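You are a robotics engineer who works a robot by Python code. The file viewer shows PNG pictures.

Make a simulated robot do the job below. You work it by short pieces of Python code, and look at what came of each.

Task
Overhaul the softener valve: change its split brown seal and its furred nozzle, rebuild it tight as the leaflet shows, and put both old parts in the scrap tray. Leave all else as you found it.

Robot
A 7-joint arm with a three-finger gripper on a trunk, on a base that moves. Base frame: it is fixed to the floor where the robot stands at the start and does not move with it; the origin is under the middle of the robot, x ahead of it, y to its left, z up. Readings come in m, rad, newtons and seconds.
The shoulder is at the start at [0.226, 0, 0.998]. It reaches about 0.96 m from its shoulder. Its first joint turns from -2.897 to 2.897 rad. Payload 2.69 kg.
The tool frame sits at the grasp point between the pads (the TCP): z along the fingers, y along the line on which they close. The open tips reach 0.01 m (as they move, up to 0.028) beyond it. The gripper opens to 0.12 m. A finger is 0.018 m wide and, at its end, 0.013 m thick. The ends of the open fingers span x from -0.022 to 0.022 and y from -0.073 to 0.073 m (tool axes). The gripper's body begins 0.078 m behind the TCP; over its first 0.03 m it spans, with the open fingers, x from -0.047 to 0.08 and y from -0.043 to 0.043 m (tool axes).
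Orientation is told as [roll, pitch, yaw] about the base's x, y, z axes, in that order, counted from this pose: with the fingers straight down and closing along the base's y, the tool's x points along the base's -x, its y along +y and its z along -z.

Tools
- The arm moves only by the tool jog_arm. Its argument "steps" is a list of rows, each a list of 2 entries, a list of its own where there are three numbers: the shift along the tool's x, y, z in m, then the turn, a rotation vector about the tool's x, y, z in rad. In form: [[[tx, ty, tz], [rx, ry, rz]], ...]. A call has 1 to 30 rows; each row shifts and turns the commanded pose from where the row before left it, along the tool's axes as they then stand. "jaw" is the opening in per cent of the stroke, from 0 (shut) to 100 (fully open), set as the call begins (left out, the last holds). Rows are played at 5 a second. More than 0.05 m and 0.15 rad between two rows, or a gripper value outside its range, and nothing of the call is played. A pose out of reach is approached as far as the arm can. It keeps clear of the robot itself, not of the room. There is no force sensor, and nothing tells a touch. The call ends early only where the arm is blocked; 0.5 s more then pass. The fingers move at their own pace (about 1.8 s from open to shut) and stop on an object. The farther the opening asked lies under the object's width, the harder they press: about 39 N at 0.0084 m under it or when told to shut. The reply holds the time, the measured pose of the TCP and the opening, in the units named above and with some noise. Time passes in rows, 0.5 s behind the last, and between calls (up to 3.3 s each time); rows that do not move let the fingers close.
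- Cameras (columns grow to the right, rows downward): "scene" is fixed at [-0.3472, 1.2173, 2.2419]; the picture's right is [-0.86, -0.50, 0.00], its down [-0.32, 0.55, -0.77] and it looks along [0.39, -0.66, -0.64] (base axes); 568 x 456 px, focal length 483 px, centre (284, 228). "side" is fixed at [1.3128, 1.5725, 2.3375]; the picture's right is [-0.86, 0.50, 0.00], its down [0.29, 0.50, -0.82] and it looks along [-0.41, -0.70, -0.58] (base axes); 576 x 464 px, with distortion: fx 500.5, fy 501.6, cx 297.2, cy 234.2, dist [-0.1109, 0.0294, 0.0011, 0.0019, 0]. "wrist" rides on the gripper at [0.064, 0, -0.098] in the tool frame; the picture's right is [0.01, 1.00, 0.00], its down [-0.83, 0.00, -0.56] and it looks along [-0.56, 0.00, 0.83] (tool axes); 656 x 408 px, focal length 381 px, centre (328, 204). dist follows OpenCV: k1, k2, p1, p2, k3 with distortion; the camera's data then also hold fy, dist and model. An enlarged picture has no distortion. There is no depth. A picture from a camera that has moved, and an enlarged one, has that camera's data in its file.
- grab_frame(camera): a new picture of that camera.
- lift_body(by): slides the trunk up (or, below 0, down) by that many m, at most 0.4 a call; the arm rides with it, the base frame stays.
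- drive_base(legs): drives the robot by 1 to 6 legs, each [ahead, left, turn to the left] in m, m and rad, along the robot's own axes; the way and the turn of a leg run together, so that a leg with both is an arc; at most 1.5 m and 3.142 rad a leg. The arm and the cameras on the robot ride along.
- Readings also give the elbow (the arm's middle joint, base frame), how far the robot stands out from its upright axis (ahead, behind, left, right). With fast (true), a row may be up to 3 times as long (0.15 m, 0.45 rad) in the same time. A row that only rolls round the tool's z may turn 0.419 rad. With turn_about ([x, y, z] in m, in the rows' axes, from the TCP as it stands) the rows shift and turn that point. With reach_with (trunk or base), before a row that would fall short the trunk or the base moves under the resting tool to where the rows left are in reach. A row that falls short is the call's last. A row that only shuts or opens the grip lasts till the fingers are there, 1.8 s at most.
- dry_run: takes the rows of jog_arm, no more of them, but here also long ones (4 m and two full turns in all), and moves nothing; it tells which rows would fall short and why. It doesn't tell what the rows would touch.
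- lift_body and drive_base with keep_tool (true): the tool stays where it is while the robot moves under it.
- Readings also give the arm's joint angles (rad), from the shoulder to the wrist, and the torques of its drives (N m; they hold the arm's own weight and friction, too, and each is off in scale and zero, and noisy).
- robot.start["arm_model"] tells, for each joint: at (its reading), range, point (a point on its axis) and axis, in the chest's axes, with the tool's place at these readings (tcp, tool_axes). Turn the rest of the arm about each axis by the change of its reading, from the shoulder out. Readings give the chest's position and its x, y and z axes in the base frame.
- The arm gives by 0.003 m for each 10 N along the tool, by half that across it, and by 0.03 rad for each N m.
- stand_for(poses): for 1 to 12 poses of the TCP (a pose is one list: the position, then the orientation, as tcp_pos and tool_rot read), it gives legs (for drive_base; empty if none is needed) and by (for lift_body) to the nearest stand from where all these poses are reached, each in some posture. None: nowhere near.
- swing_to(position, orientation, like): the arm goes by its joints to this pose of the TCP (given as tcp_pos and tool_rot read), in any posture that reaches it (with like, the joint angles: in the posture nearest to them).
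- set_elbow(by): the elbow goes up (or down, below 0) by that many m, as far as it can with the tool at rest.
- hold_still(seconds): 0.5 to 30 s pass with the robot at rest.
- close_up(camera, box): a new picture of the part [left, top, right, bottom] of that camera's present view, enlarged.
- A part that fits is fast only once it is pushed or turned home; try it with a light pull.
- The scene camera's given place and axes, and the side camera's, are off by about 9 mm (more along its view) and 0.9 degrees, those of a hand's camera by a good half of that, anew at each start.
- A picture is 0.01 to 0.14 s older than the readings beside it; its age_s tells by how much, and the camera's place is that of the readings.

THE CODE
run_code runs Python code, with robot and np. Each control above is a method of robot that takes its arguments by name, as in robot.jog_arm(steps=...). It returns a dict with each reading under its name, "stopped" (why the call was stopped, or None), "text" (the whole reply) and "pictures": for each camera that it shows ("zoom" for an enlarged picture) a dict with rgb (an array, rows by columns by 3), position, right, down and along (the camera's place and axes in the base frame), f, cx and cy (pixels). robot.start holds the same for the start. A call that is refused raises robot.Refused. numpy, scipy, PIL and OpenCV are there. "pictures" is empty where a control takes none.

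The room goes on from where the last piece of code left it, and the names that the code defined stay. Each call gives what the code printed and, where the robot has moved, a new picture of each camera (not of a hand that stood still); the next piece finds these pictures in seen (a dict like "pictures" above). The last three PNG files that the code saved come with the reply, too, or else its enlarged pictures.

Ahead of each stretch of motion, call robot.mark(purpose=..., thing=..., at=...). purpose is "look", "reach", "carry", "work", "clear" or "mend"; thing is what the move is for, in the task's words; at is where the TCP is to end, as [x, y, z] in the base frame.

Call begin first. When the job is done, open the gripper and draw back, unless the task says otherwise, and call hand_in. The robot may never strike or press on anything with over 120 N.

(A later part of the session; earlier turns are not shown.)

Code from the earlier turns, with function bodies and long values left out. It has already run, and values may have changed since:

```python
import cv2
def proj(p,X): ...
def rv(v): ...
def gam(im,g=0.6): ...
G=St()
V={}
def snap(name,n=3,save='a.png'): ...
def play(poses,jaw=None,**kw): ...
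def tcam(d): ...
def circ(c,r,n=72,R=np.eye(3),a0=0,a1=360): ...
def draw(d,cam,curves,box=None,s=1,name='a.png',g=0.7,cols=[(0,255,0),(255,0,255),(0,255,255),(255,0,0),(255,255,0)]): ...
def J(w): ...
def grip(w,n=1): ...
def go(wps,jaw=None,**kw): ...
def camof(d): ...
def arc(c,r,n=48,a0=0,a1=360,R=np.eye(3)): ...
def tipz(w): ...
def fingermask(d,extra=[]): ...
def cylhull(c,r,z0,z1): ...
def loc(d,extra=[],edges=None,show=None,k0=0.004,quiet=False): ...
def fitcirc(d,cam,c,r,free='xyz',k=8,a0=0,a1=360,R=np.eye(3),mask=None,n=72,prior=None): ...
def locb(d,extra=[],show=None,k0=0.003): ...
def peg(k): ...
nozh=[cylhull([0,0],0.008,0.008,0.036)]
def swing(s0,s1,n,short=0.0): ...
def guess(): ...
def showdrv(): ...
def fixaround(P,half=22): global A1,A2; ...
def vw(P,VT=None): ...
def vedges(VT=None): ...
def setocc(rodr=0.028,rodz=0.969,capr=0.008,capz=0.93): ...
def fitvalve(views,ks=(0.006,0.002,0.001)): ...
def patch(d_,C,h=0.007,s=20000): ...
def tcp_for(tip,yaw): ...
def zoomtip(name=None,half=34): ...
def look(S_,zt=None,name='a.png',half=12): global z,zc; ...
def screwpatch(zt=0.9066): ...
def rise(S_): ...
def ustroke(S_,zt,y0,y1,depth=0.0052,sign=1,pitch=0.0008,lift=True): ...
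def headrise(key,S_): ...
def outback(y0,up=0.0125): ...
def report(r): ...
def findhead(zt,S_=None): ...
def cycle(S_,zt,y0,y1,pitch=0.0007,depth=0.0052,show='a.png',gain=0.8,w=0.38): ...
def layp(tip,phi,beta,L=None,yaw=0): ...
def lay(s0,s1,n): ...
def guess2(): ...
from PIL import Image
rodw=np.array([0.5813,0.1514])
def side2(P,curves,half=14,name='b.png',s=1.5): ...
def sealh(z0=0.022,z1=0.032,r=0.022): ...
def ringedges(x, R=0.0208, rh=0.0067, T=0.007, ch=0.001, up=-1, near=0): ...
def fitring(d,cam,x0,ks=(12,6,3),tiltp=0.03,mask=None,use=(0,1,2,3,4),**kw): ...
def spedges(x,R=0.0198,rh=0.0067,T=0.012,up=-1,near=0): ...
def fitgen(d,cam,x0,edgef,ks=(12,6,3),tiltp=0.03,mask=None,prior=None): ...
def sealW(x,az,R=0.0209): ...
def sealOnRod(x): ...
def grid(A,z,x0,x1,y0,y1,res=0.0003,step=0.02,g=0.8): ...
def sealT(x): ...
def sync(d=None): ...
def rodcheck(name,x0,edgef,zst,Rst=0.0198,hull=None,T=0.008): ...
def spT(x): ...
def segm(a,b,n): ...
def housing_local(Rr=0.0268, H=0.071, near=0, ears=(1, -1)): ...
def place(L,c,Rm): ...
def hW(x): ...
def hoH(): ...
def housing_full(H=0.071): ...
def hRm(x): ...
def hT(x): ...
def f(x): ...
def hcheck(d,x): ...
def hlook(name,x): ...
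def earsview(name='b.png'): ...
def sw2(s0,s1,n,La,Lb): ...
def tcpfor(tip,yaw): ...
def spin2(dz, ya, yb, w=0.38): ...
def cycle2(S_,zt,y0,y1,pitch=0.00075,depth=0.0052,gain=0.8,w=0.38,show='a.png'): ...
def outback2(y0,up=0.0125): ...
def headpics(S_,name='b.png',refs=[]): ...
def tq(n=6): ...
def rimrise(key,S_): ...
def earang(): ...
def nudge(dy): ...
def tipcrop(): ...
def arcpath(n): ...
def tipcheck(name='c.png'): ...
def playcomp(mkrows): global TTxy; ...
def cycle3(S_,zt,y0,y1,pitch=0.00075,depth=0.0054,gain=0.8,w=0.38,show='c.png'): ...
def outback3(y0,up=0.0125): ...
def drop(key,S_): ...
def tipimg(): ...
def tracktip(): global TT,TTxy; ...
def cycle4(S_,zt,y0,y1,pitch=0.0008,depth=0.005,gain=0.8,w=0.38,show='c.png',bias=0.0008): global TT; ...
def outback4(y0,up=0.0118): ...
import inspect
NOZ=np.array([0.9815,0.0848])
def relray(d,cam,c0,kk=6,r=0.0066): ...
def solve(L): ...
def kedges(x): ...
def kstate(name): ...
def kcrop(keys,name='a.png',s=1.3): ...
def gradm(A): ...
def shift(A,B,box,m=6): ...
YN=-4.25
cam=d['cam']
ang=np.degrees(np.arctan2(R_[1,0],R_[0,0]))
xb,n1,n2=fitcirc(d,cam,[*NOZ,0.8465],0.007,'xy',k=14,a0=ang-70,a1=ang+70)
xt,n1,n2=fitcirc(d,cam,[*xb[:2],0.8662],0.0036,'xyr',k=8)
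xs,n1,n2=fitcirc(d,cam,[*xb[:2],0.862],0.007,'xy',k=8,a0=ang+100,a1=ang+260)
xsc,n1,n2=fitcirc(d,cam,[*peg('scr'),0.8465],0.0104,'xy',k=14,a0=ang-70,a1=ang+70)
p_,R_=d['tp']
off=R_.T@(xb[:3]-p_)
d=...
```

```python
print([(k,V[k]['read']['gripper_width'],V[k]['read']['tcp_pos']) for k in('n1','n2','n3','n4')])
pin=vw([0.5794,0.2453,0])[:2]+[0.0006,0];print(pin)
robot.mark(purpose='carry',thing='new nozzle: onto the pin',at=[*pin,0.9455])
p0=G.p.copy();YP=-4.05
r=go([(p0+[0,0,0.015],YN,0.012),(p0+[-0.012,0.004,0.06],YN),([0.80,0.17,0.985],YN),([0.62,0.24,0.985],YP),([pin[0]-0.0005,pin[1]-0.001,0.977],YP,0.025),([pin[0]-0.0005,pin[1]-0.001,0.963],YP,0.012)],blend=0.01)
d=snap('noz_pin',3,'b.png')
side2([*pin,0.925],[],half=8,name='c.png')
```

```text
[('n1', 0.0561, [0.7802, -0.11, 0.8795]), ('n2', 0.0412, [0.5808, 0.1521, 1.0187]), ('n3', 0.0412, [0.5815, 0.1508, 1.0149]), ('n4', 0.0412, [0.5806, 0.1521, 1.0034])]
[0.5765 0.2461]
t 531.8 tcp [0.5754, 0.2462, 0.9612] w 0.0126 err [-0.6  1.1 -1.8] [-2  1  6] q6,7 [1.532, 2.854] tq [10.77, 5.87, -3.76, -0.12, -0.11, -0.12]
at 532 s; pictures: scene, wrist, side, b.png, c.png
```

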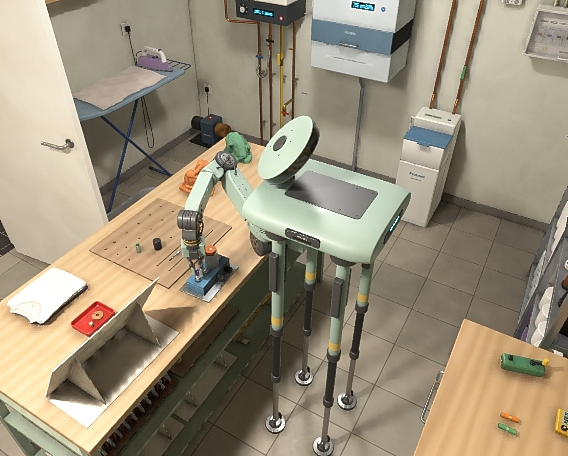

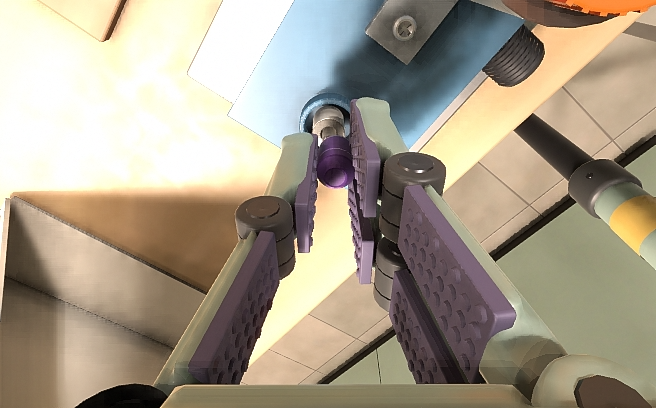

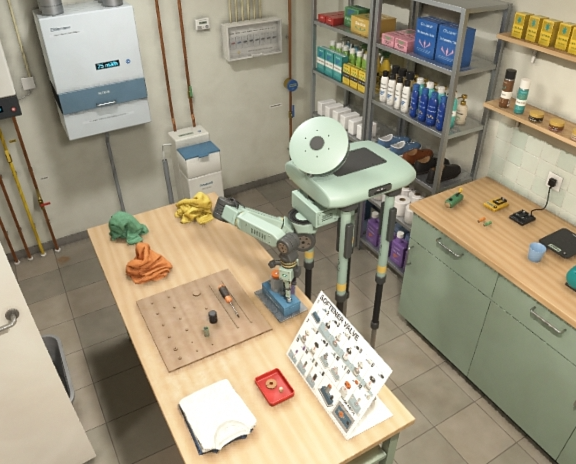

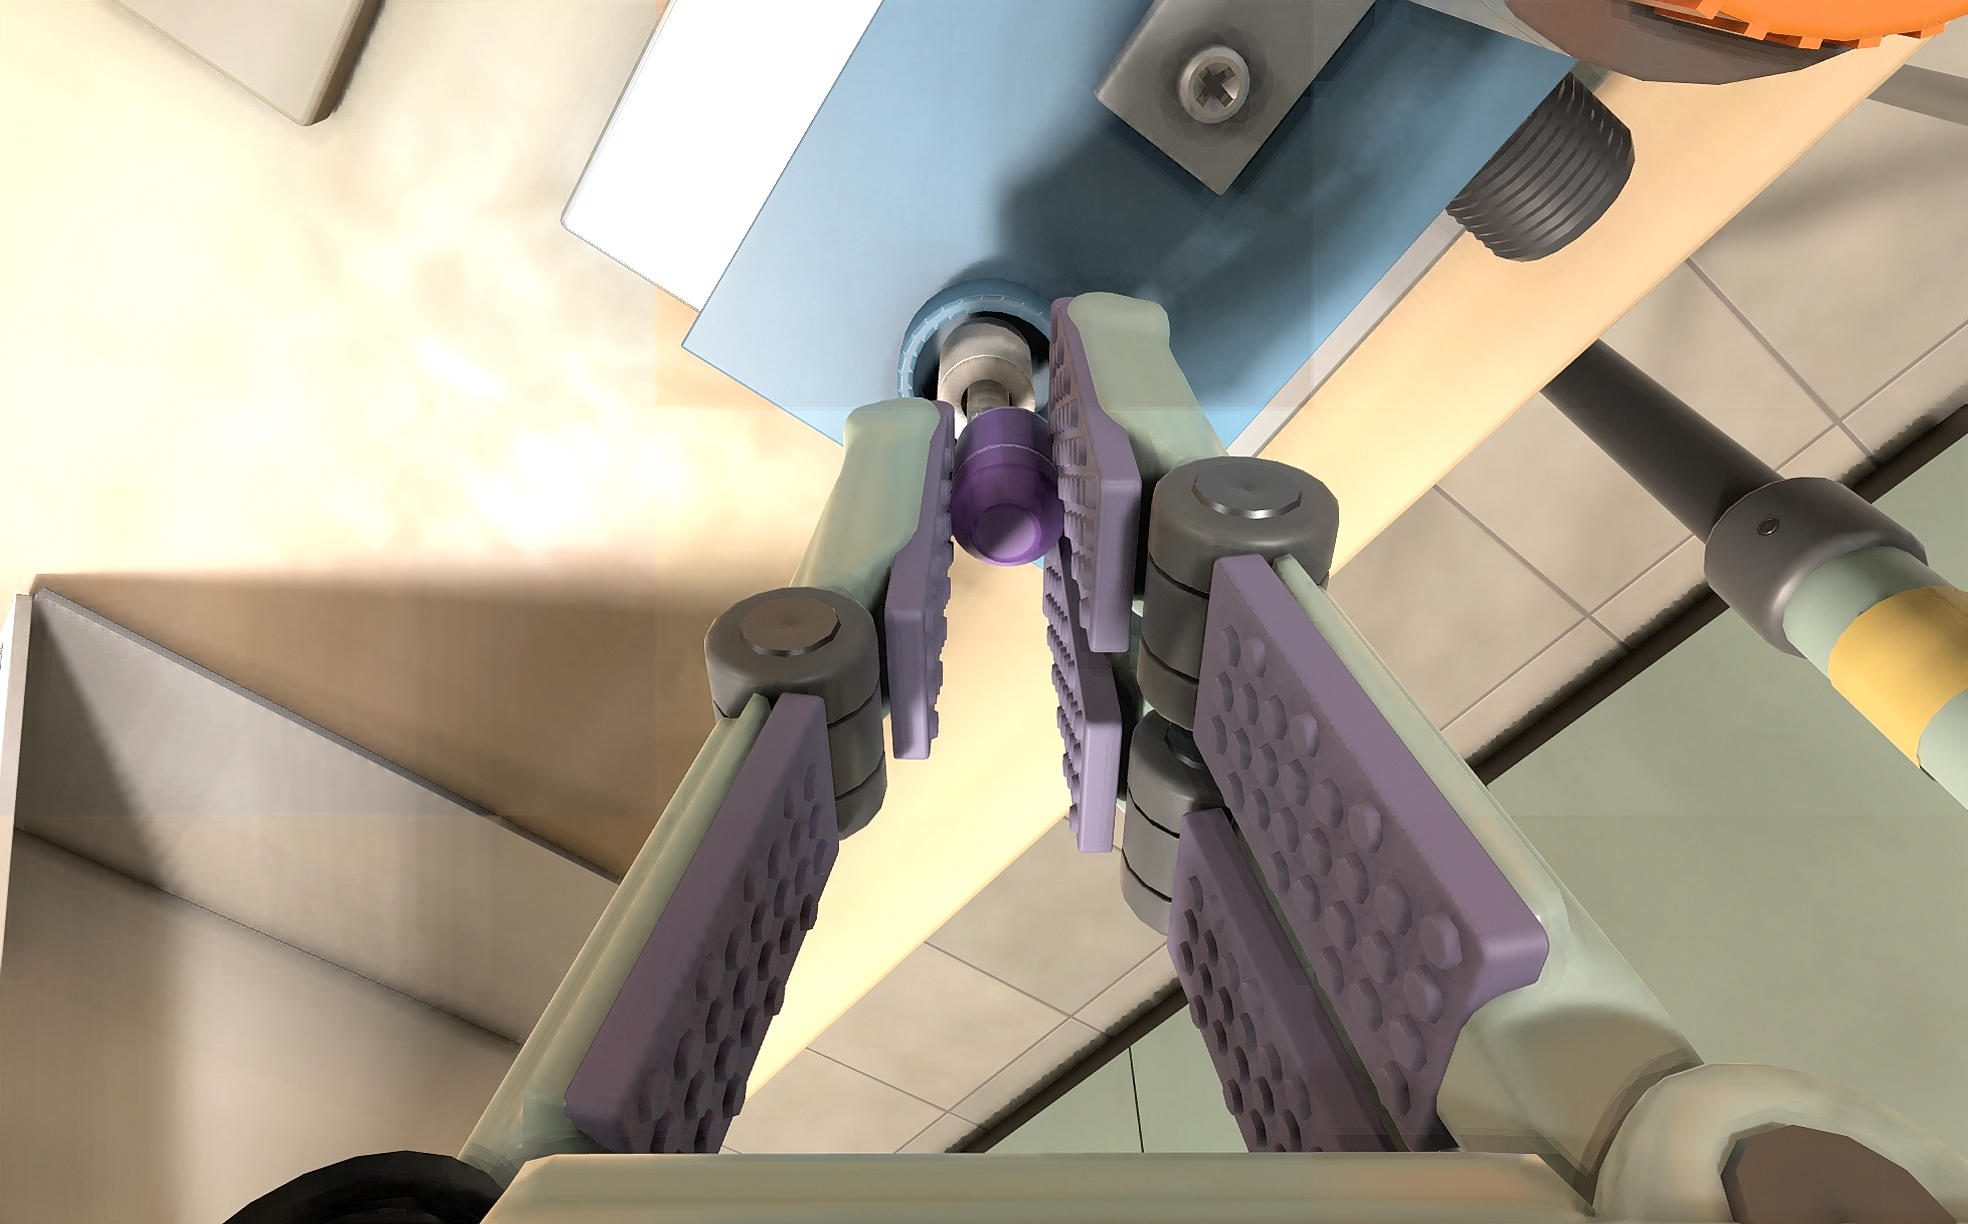

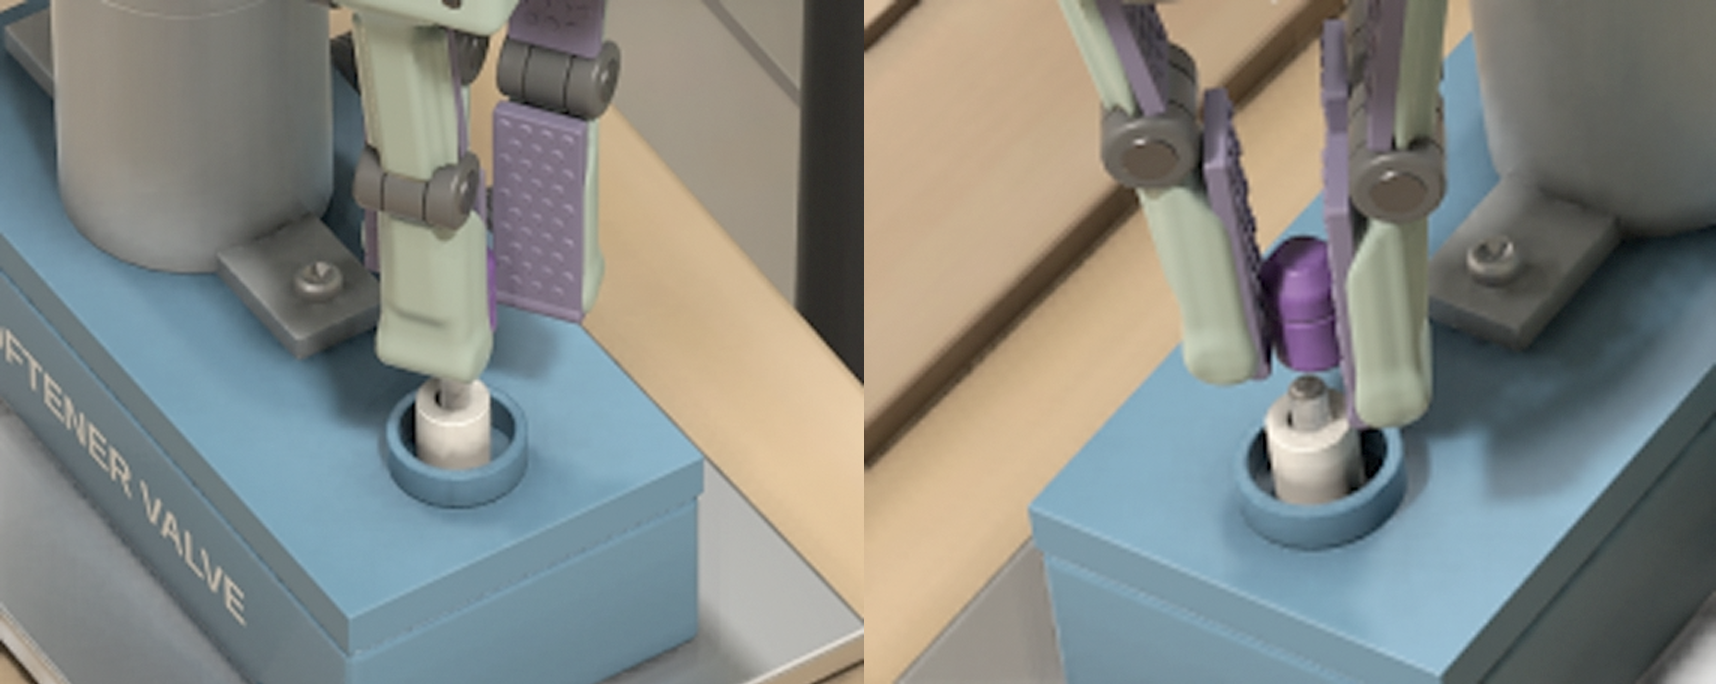

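```python
ims=[]
for k in V:
    d=V[k]
    if k.startswith('kn') or k.startswith('dr'): continue
    cam=d['cam'] if 'cam' in d else camof(d);c0=np.array([0.578,0.2457,0.912]);q=c0-cam['position']
    if q@cam['along']<0.05 or np.linalg.norm(q)>0.33: continue
    u,v=proj(cam,c0);H_,W_=d['rgb'].shape[:2]
    if not(20<u<W_-20 and 20<v<H_*0.92): continue
    b=0.022/(q@cam['along']/d['f'])
    A_=np.array([[300/(2*b),0,-(u-b-.5)*300/(2*b)],[0,300/(2*b),-(v-b-.5)*300/(2*b)]])
    im=cv2.warpAffine(gam(d['rgb'],0.8),A_,(300,300),flags=cv2.INTER_CUBIC);cv2.putText(im,k,(3,20),0,0.7,(255,0,0),2);ims.append(im)
print(len(ims))
while len(ims)%6: ims.append(ims[0]*0)
Image.fromarray(np.vstack([np.hstack(ims[i:i+6]) for i in range(0,len(ims),6)])).save('a.png')
```

```text
41
at 532 s; pictures: none, as the robot has not moved
```

View /workdir/runs/start0/a.png

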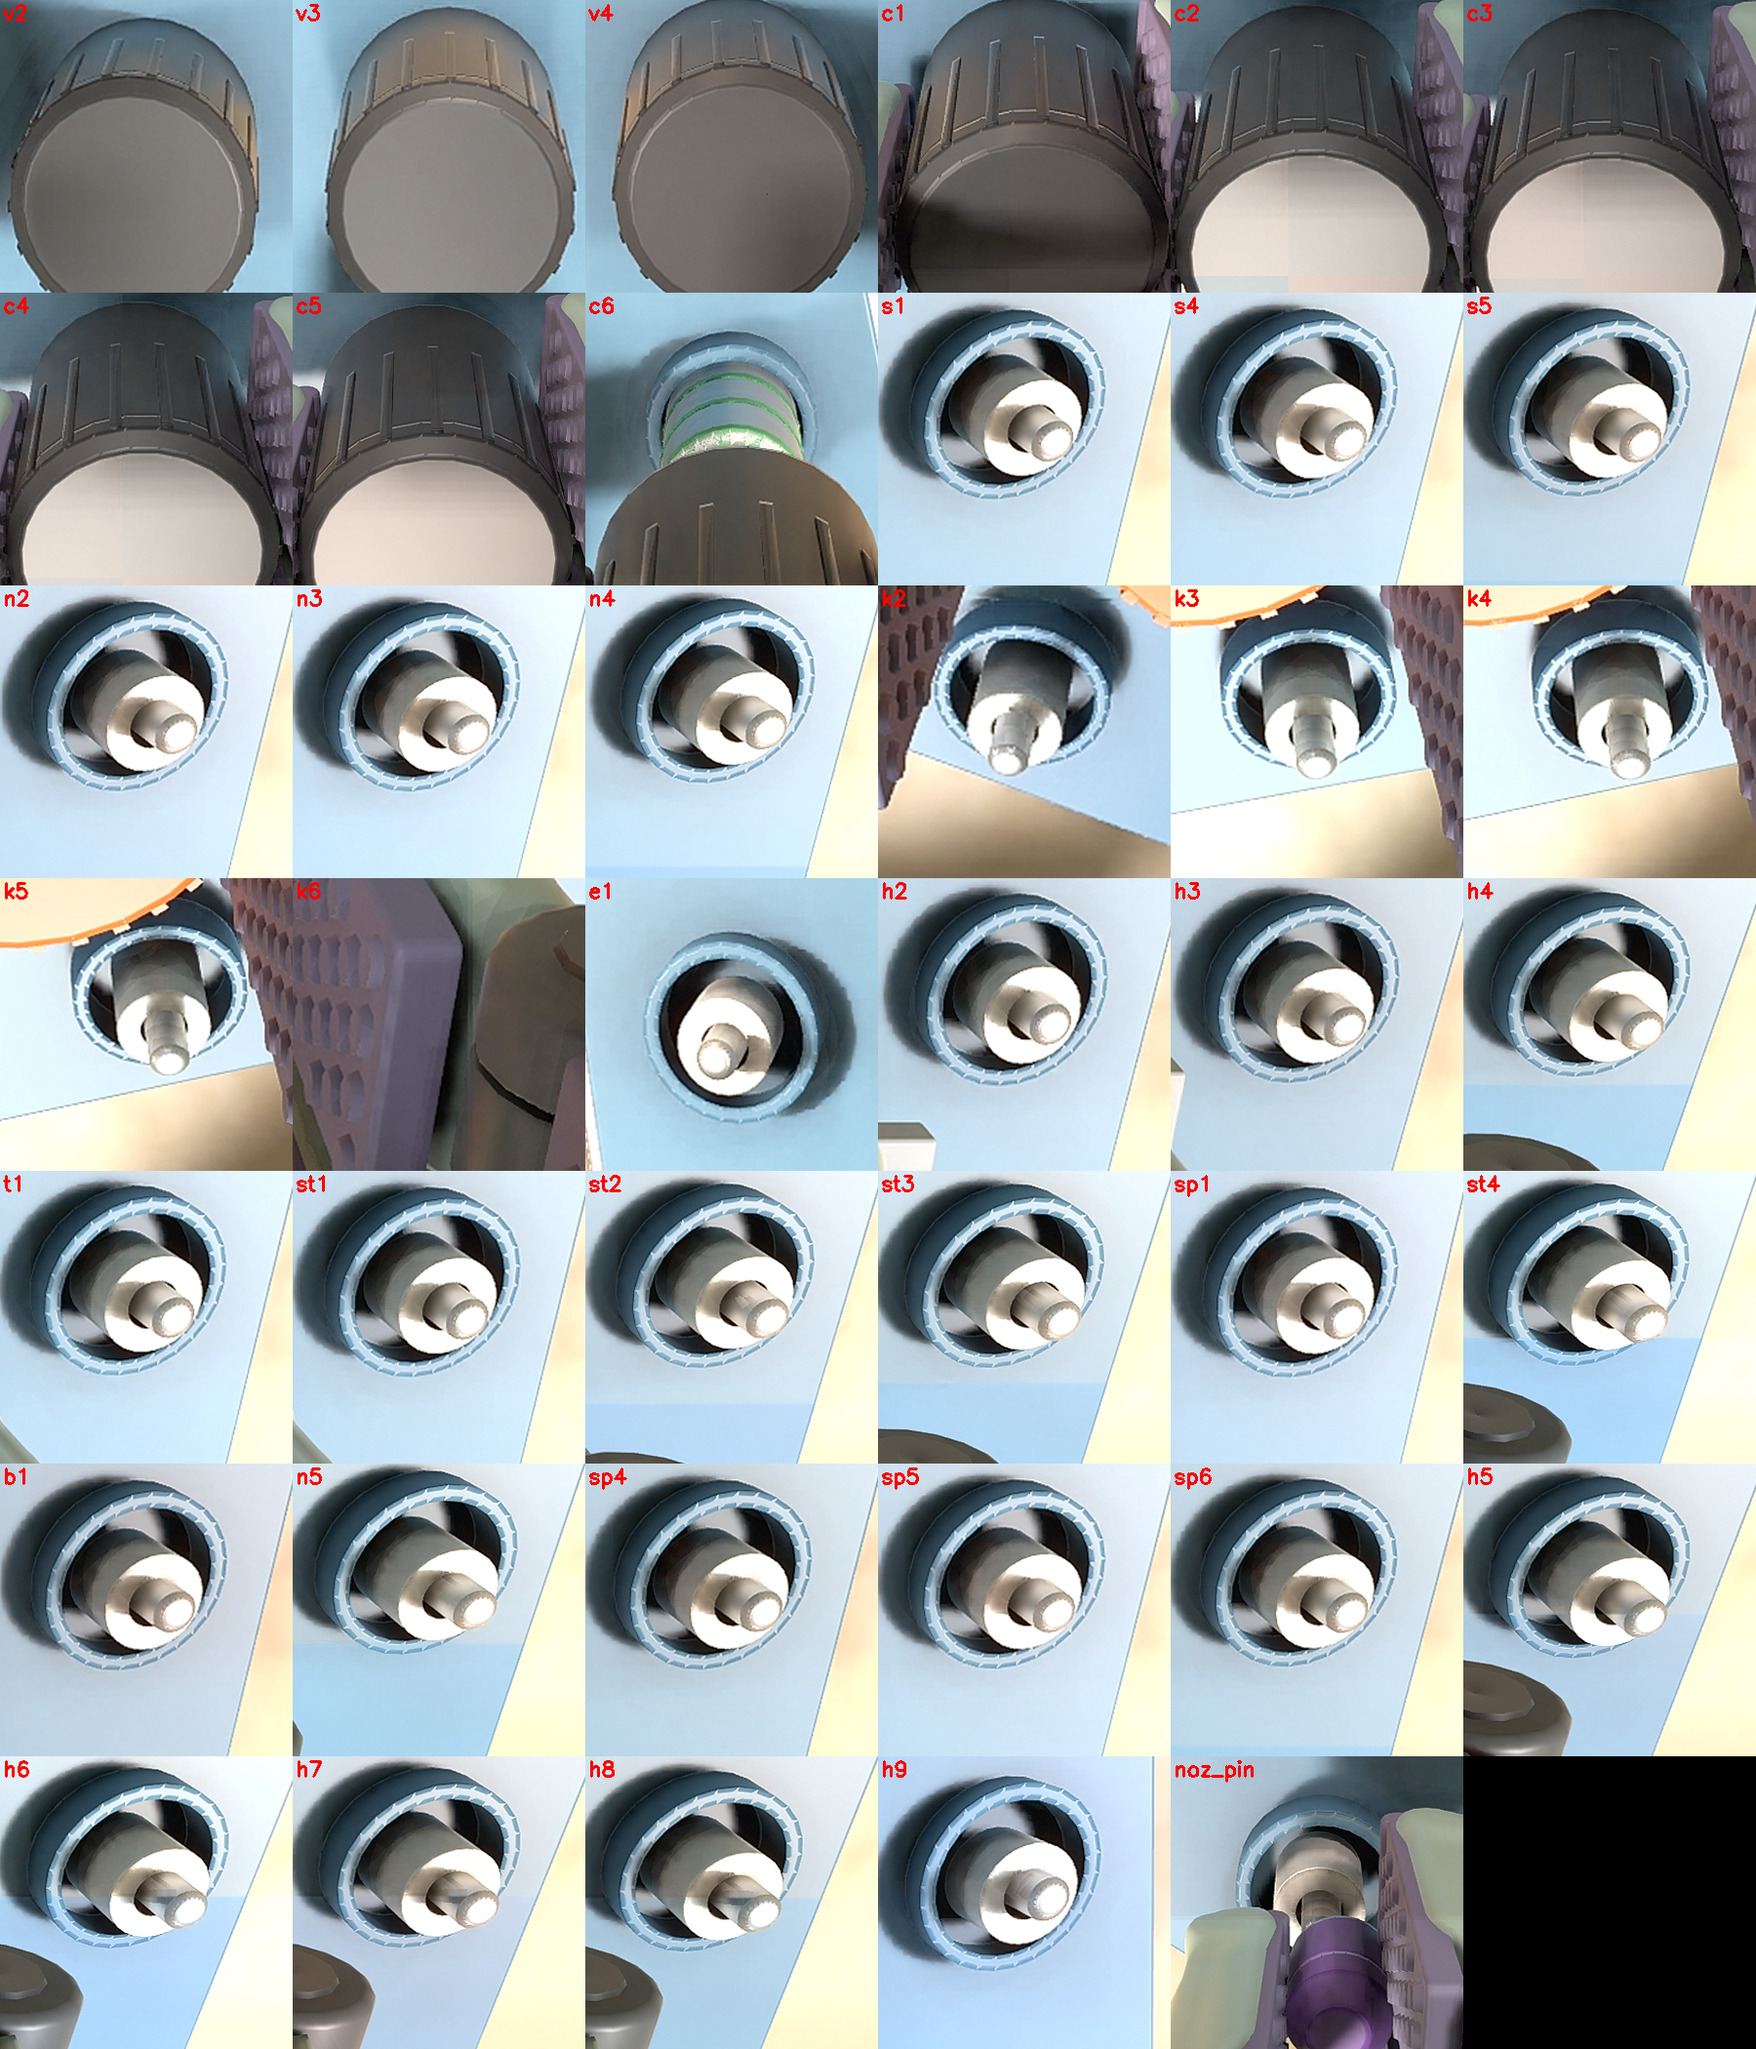

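```python
G.VT=np.array(G.VT,float);print(G.VT)
d=V['noz_pin'];loc(d,nozh,k0=0.002);p_,R_=d['tp'];cam=d['cam'];ang=np.degrees(np.arctan2(R_[1,0],R_[0,0]))
def nedges(x):
    R=rv([x[3],x[4],0]);c=np.array(x[:3])  # c: bottom centre, tool frame
    return [arc(c,0.007,16,-50,50,R=R),arc(c-R[:,2]*0.0155,0.007,20,120,240,R=R),arc(c-R[:,2]*0.0197,0.0034,20,R=R)]
x0_,P0=fitgen(V['noz_in'],tcam(V['noz_in']),[0.0,0.0005,0.0322,0,0],nedges,ks=(8,5,3),tiltp=0.01)
x,P=fitgen(d,tcam(d),x0_,nedges,ks=(5,3),tiltp=0.01)
fm=fingermask(d,nozh)
xc,n1,n2=fitcirc(d,cam,[*pin,0.8966],0.0135,'xy',k=8,a0=ang-25,a1=ang+85);print('collar foot',xc,n1,n2)
xc2,n1,n2=fitcirc(d,cam,[*pin,0.9054],0.0135,'xy',k=8,a0=ang-25,a1=ang+100);print('collar top',xc2,n1,n2)
xt,n1,n2=fitcirc(d,cam,[*pin,0.9134],0.007,'xy',k=8,a0=ang-95,a1=ang+95);print('throat top',xt,n1,n2)
nb=p_+R_@x[:3];print('nozzle bottom',nb)
draw(d,cam,[P@R_.T+p_,circ(xc2[:3],0.0135,48),circ(xt[:3],0.007,36),circ([*xc2[:2],0.9134],0.003,18)],box=[860,250,1130,590],s=3,name='a.png',g=0.6)
side2([*pin,0.925],[circ(nb,0.007,24),circ([*xc2[:2],0.9054],0.0135,36),circ([*xc2[:2],0.925],0.003,12)],half=6,name='c.png')
```

```text
[0.0016 0.0009 0.0539]
loc [0.5747 0.2452 0.961 ] -read [-0.7 -1.  -0.2] -cmd [-1.2  0.1 -2. ] tilt [-0.  -1.3] n 71 in 64
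fit [ 0.0005  0.001   0.0313 -0.0331  0.0137] in 49 of 56
fit [ 0.0008  0.0011  0.0303 -0.0375 -0.0062] in 42 of 55
collar foot [0.5758 0.2462 0.8966 0.0135] 72 72
collar top [0.5757 0.2454 0.9054 0.0135] 45 72
throat top [0.5766 0.2457 0.9134 0.007 ] 60 72
nozzle bottom [0.5744 0.2439 0.9307]
at 532 s; pictures: a.png, c.png
```

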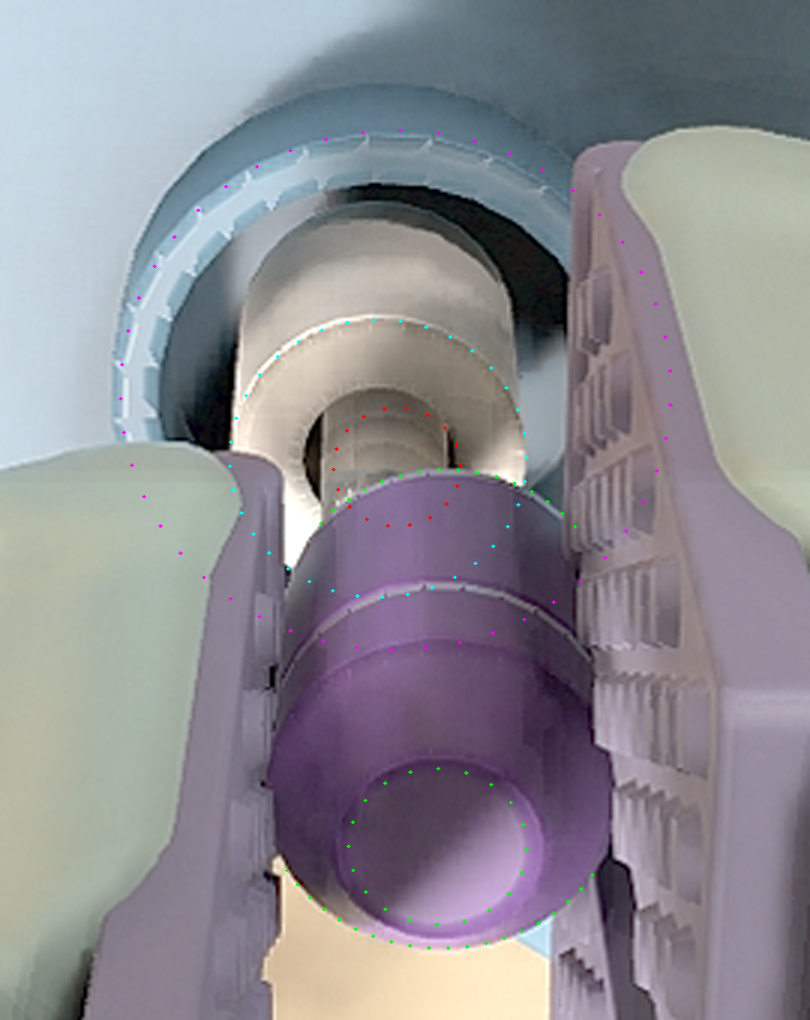

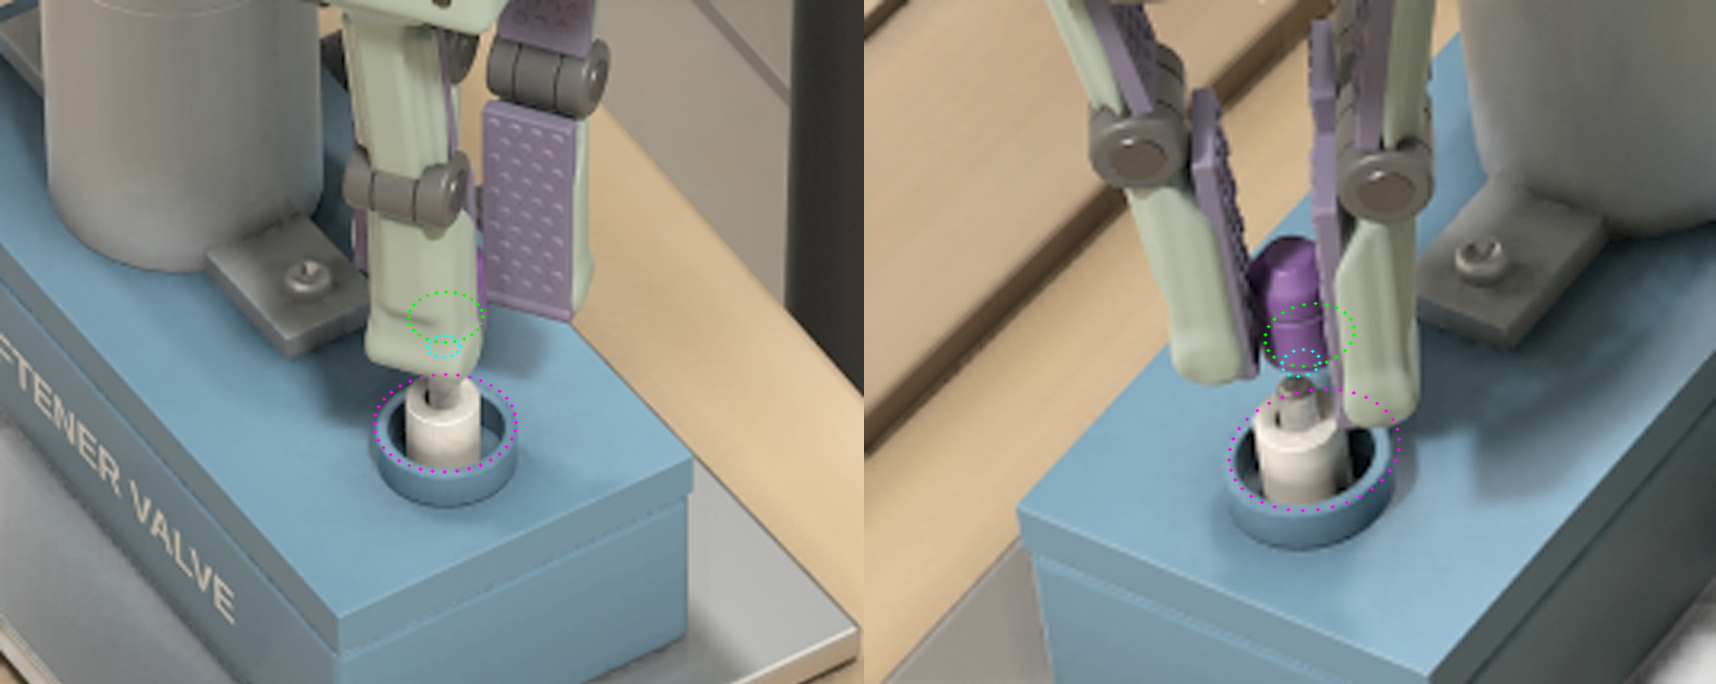

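```python
pin=np.array([0.5760,0.2461])
p0=G.p+[0.0017,0.0016,0]
r=play([(p0+[0,0,-dz],G.R) for dz in(0.003,0.006)])
def nozcheck(name):
    d=snap(name,3,None);loc(d,nozh,k0=0.002);p_,R_=d['tp'];cam=d['cam'];ang=np.degrees(np.arctan2(R_[1,0],R_[0,0]))
    x,P=fitgen(d,tcam(d),[0.0002,0.0011,0.0319,-0.03,0.01],nedges,ks=(5,3),tiltp=0.01)
    xc,n1,n2=fitcirc(d,cam,[*pin,0.8966],0.0135,'xy',k=8,a0=ang-25,a1=ang+85);print('collar foot',xc,n1,n2)
    c_=tcam(d)['position'];xb=c_+(x[:3]-c_)*(0.0319-c_[2])/(x[2]-c_[2]);nb=p_+R_@xb;print('nozzle bottom',nb,'need',np.round((pin-nb[:2])*1000,1))
    draw(d,cam,[P@R_.T+p_,circ(xc[:3],0.0135,48),circ([*pin,0.9134],0.003,18)],box=[860,250,1130,590],s=2.5,name='a.png',g=0.6)
    side2([*pin,0.922],[],half=6,name='c.png');return nb
nb=nozcheck('noz_pin2')
```

```text
t 532.7 tcp [0.5773, 0.2473, 0.9566] w 0.0126 err [-0.4  0.6 -0.4] [-3  0  6] q6,7 [1.524, 2.854] tq [11.31, 6.01, -3.74, -0.13, -0.16, -0.04] 
loc [0.5762 0.2465 0.9556] -read [-1.1 -0.8 -1. ] -cmd [-1.5 -0.2 -1.4] tilt [-0.8 -1.6] n 69 in 52
fit [ 0.0013  0.0009  0.0289 -0.0218 -0.0318] in 32 of 55
collar foot [0.5758 0.246  0.8966 0.0135] 72 72
nozzle bottom [0.5754 0.2459 0.9237] need [0.6 0.2]
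at 533 s; pictures: scene, wrist, side, a.png, c.png
```

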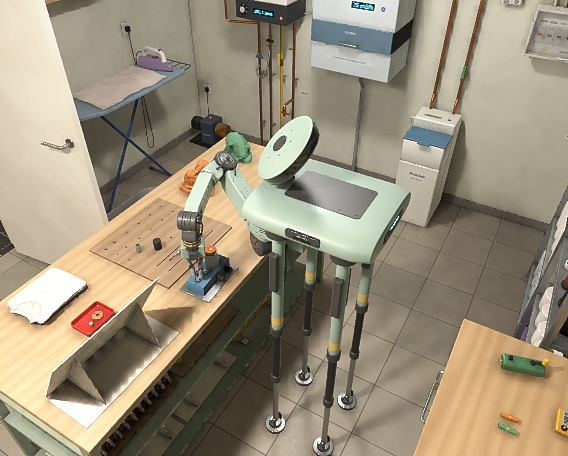

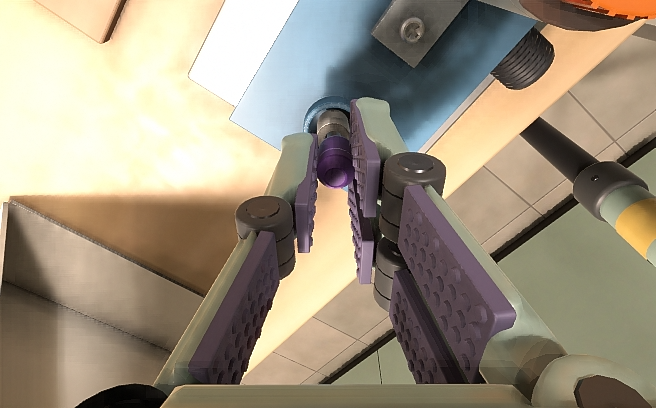

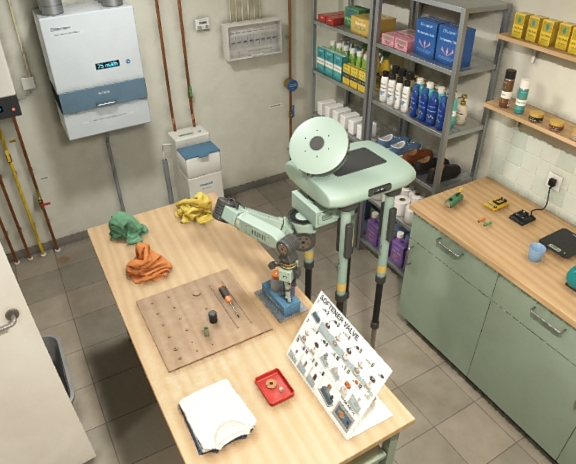

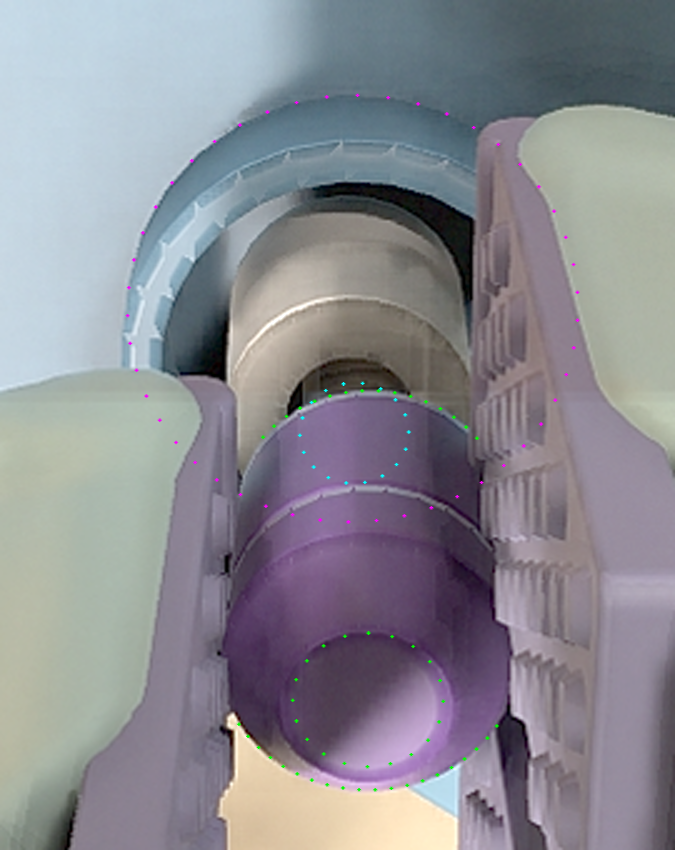

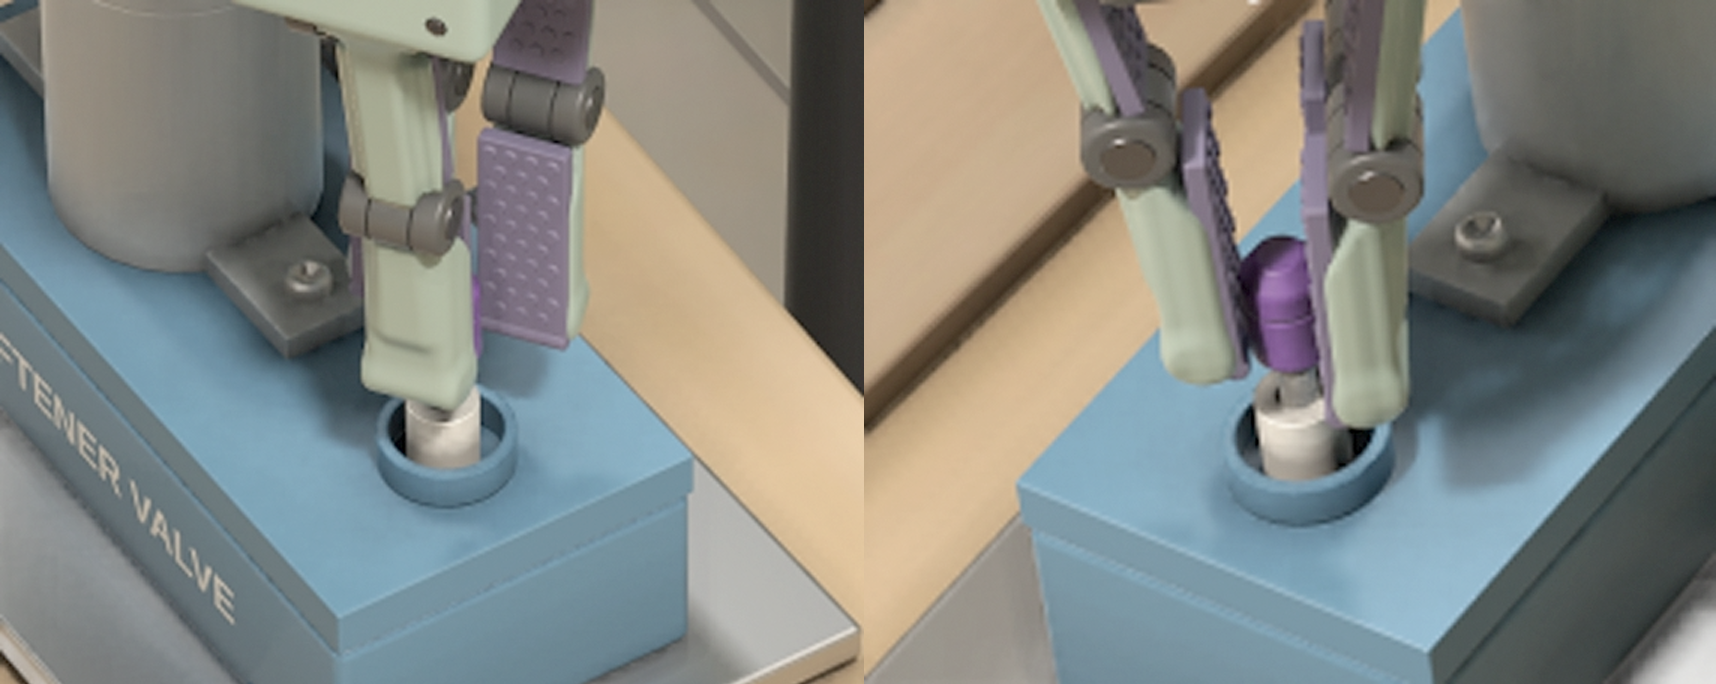

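```python
p0=G.p+[0.0003,0.0001,0]
r=play([(p0+[0,0,-dz],G.R) for dz in(0.002,0.0045,0.0075,0.0102)])
nb=nozcheck('noz_pin3')
```

```text
t 533.8 tcp [0.5775, 0.2474, 0.9452] w 0.0126 err [-0.5  0.6 -1.6] [-2  1  6] q6,7 [1.503, 2.857] tq [11.76, 5.96, -3.58, -0.14, -0.06, -0.03] 
loc [0.5767 0.247  0.9446] -read [-0.8 -0.4 -0.6] -cmd [-1.2  0.2 -2.2] tilt [-0.7 -1.1] n 69 in 59
fit [ 0.002   0.0008  0.0281 -0.0157 -0.0244] in 35 of 54
collar foot [0.5757 0.2465 0.8966 0.0135] 69 71
nozzle bottom [0.5761 0.2463 0.9127] need [-0.1 -0.2]
at 534 s; pictures: scene, wrist, side, a.png, c.png
```

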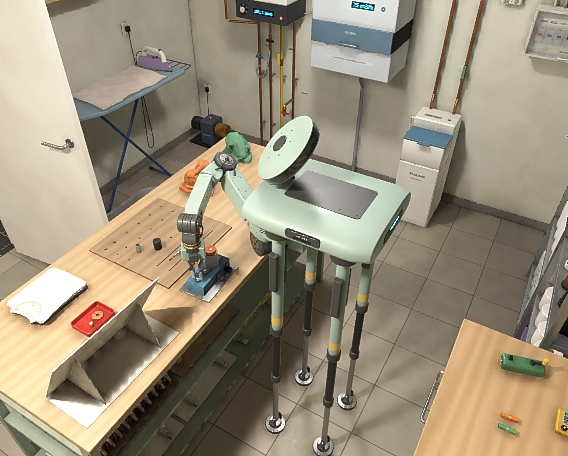

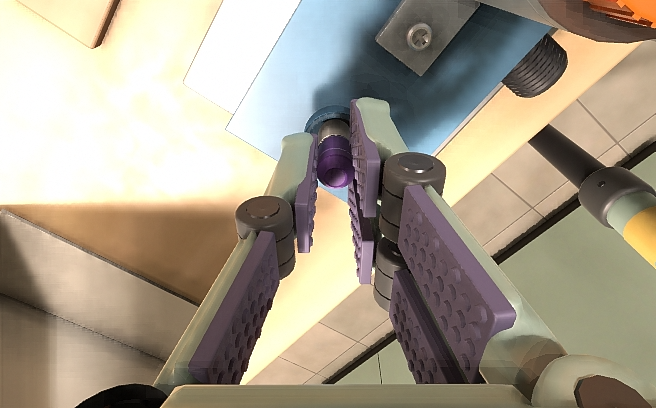

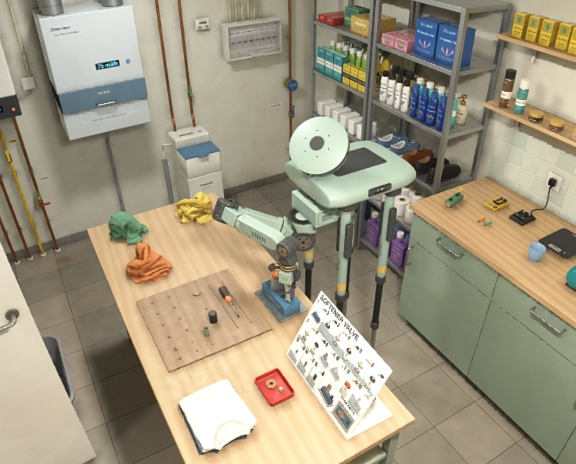

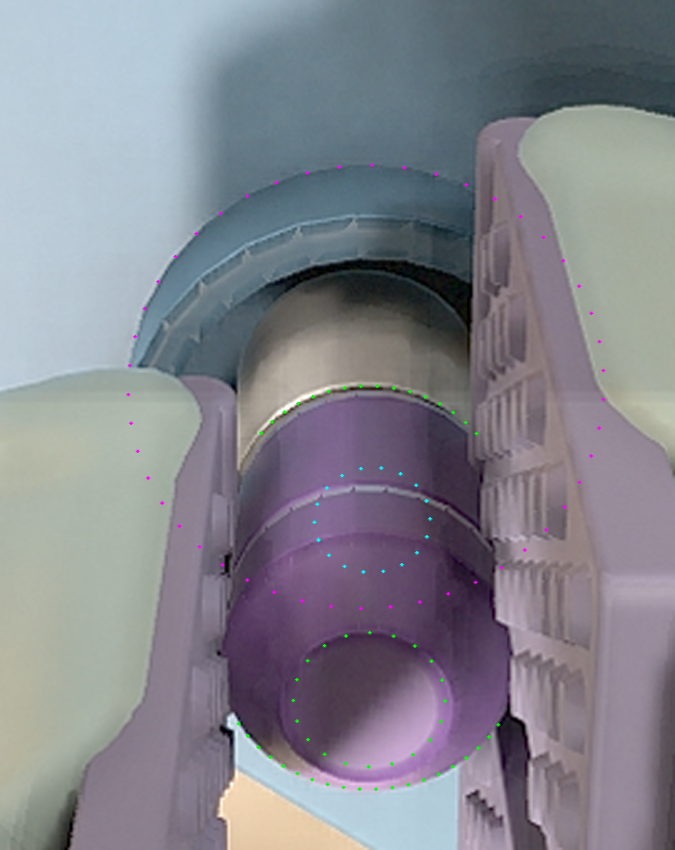

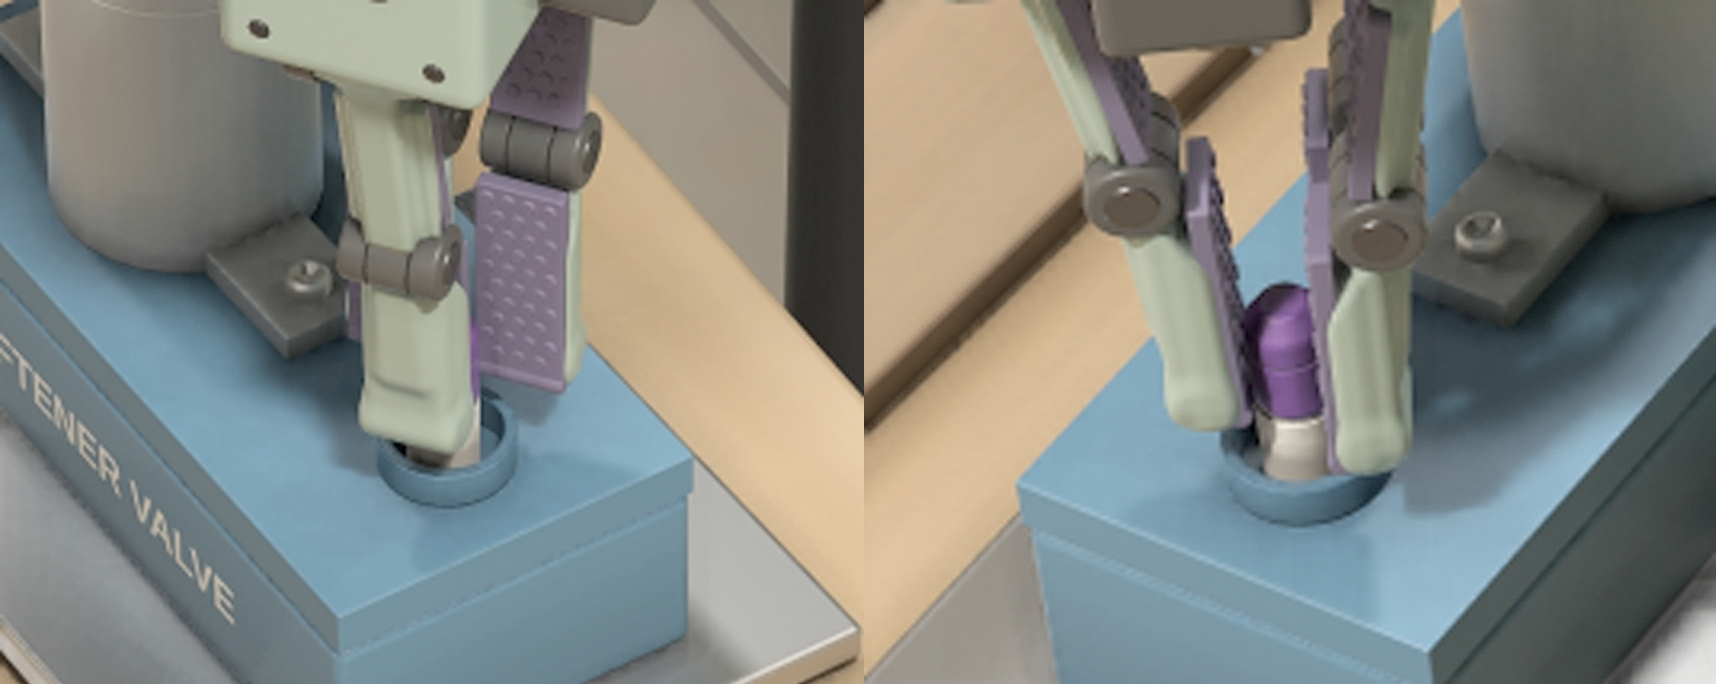

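```python
robot.mark(purpose='work',thing='new nozzle: seat on the throat',at=[*pin,0.944])
r=play([(G.p+[0,0,-0.003],G.R)])
robot.mark(purpose='clear',thing='new nozzle',at=[*pin,0.975])
r=play([(G.p+[0,0,0.0015],G.R)]*2,jaw=J(0.030))
r=go([(G.p+[0,0,0.028],G.yaw,0.016)])
d=snap('noz_done',3,None);loc(d,[],k0=0.002);p_,R_=d['tp'];cam=d['cam'];ang=np.degrees(np.arctan2(R_[1,0],R_[0,0]))
xc,n1,n2=fitcirc(d,cam,[*pin,0.8966],0.0135,'xy',k=8,a0=ang-80,a1=ang+80);print('collar foot',xc,n1,n2)
xs,n1,n2=fitcirc(d,cam,[*xc[:2],0.9289],0.007,'xy',k=8,a0=ang+100,a1=ang+260);print('shoulder',xs,n1,n2)
draw(d,cam,[circ(xc[:3],0.0135,48),circ([*xc[:2],0.9331],0.0034,18),circ([*xc[:2],0.9134],0.007,24)],box=[860,250,1130,590],s=2.5,name='a.png',g=0.6)
side2([*pin,0.922],[circ([*pin,0.9331],0.0034,12),circ([*pin,0.9134],0.007,18)],half=6,name='c.png')
```

```text
t 534.2 tcp [0.577, 0.2469, 0.9432] w 0.0126 err [-1.   0.1 -0.6] [-1  0  6] q6,7 [1.501, 2.857] tq [10.96, 4.74, -2.59, -0.03, -0.15, 0.01] 
t 534.9 tcp [0.577, 0.2468, 0.9431] w 0.0296 err [-1.   0.  -2.2] [-1  0  6] q6,7 [1.499, 2.859] tq [11.52, 5.95, -3.81, -0.06, -0.13, -0.06] 
t 535.8 tcp [0.5768, 0.2467, 0.9718] w 0.0296 err [-1.2 -0.1 -1.5] [-1  0  6] q6,7 [1.553, 2.843] tq [11.76, 5.93, -4.57, -0.02, -0.05, -0.07] 
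loc [0.5762 0.2474 0.9724] -read [-0.6  0.7  0.6] -cmd [-1.8  0.7 -0.9] tilt [ 0.5 -0.2] n 91 in 73
collar foot [0.5758 0.2463 0.8966 0.0135] 60 71
shoulder [0.5766 0.2457 0.9289 0.007 ] 72 72
at 536 s; pictures: scene, wrist, side, a.png, c.png
```

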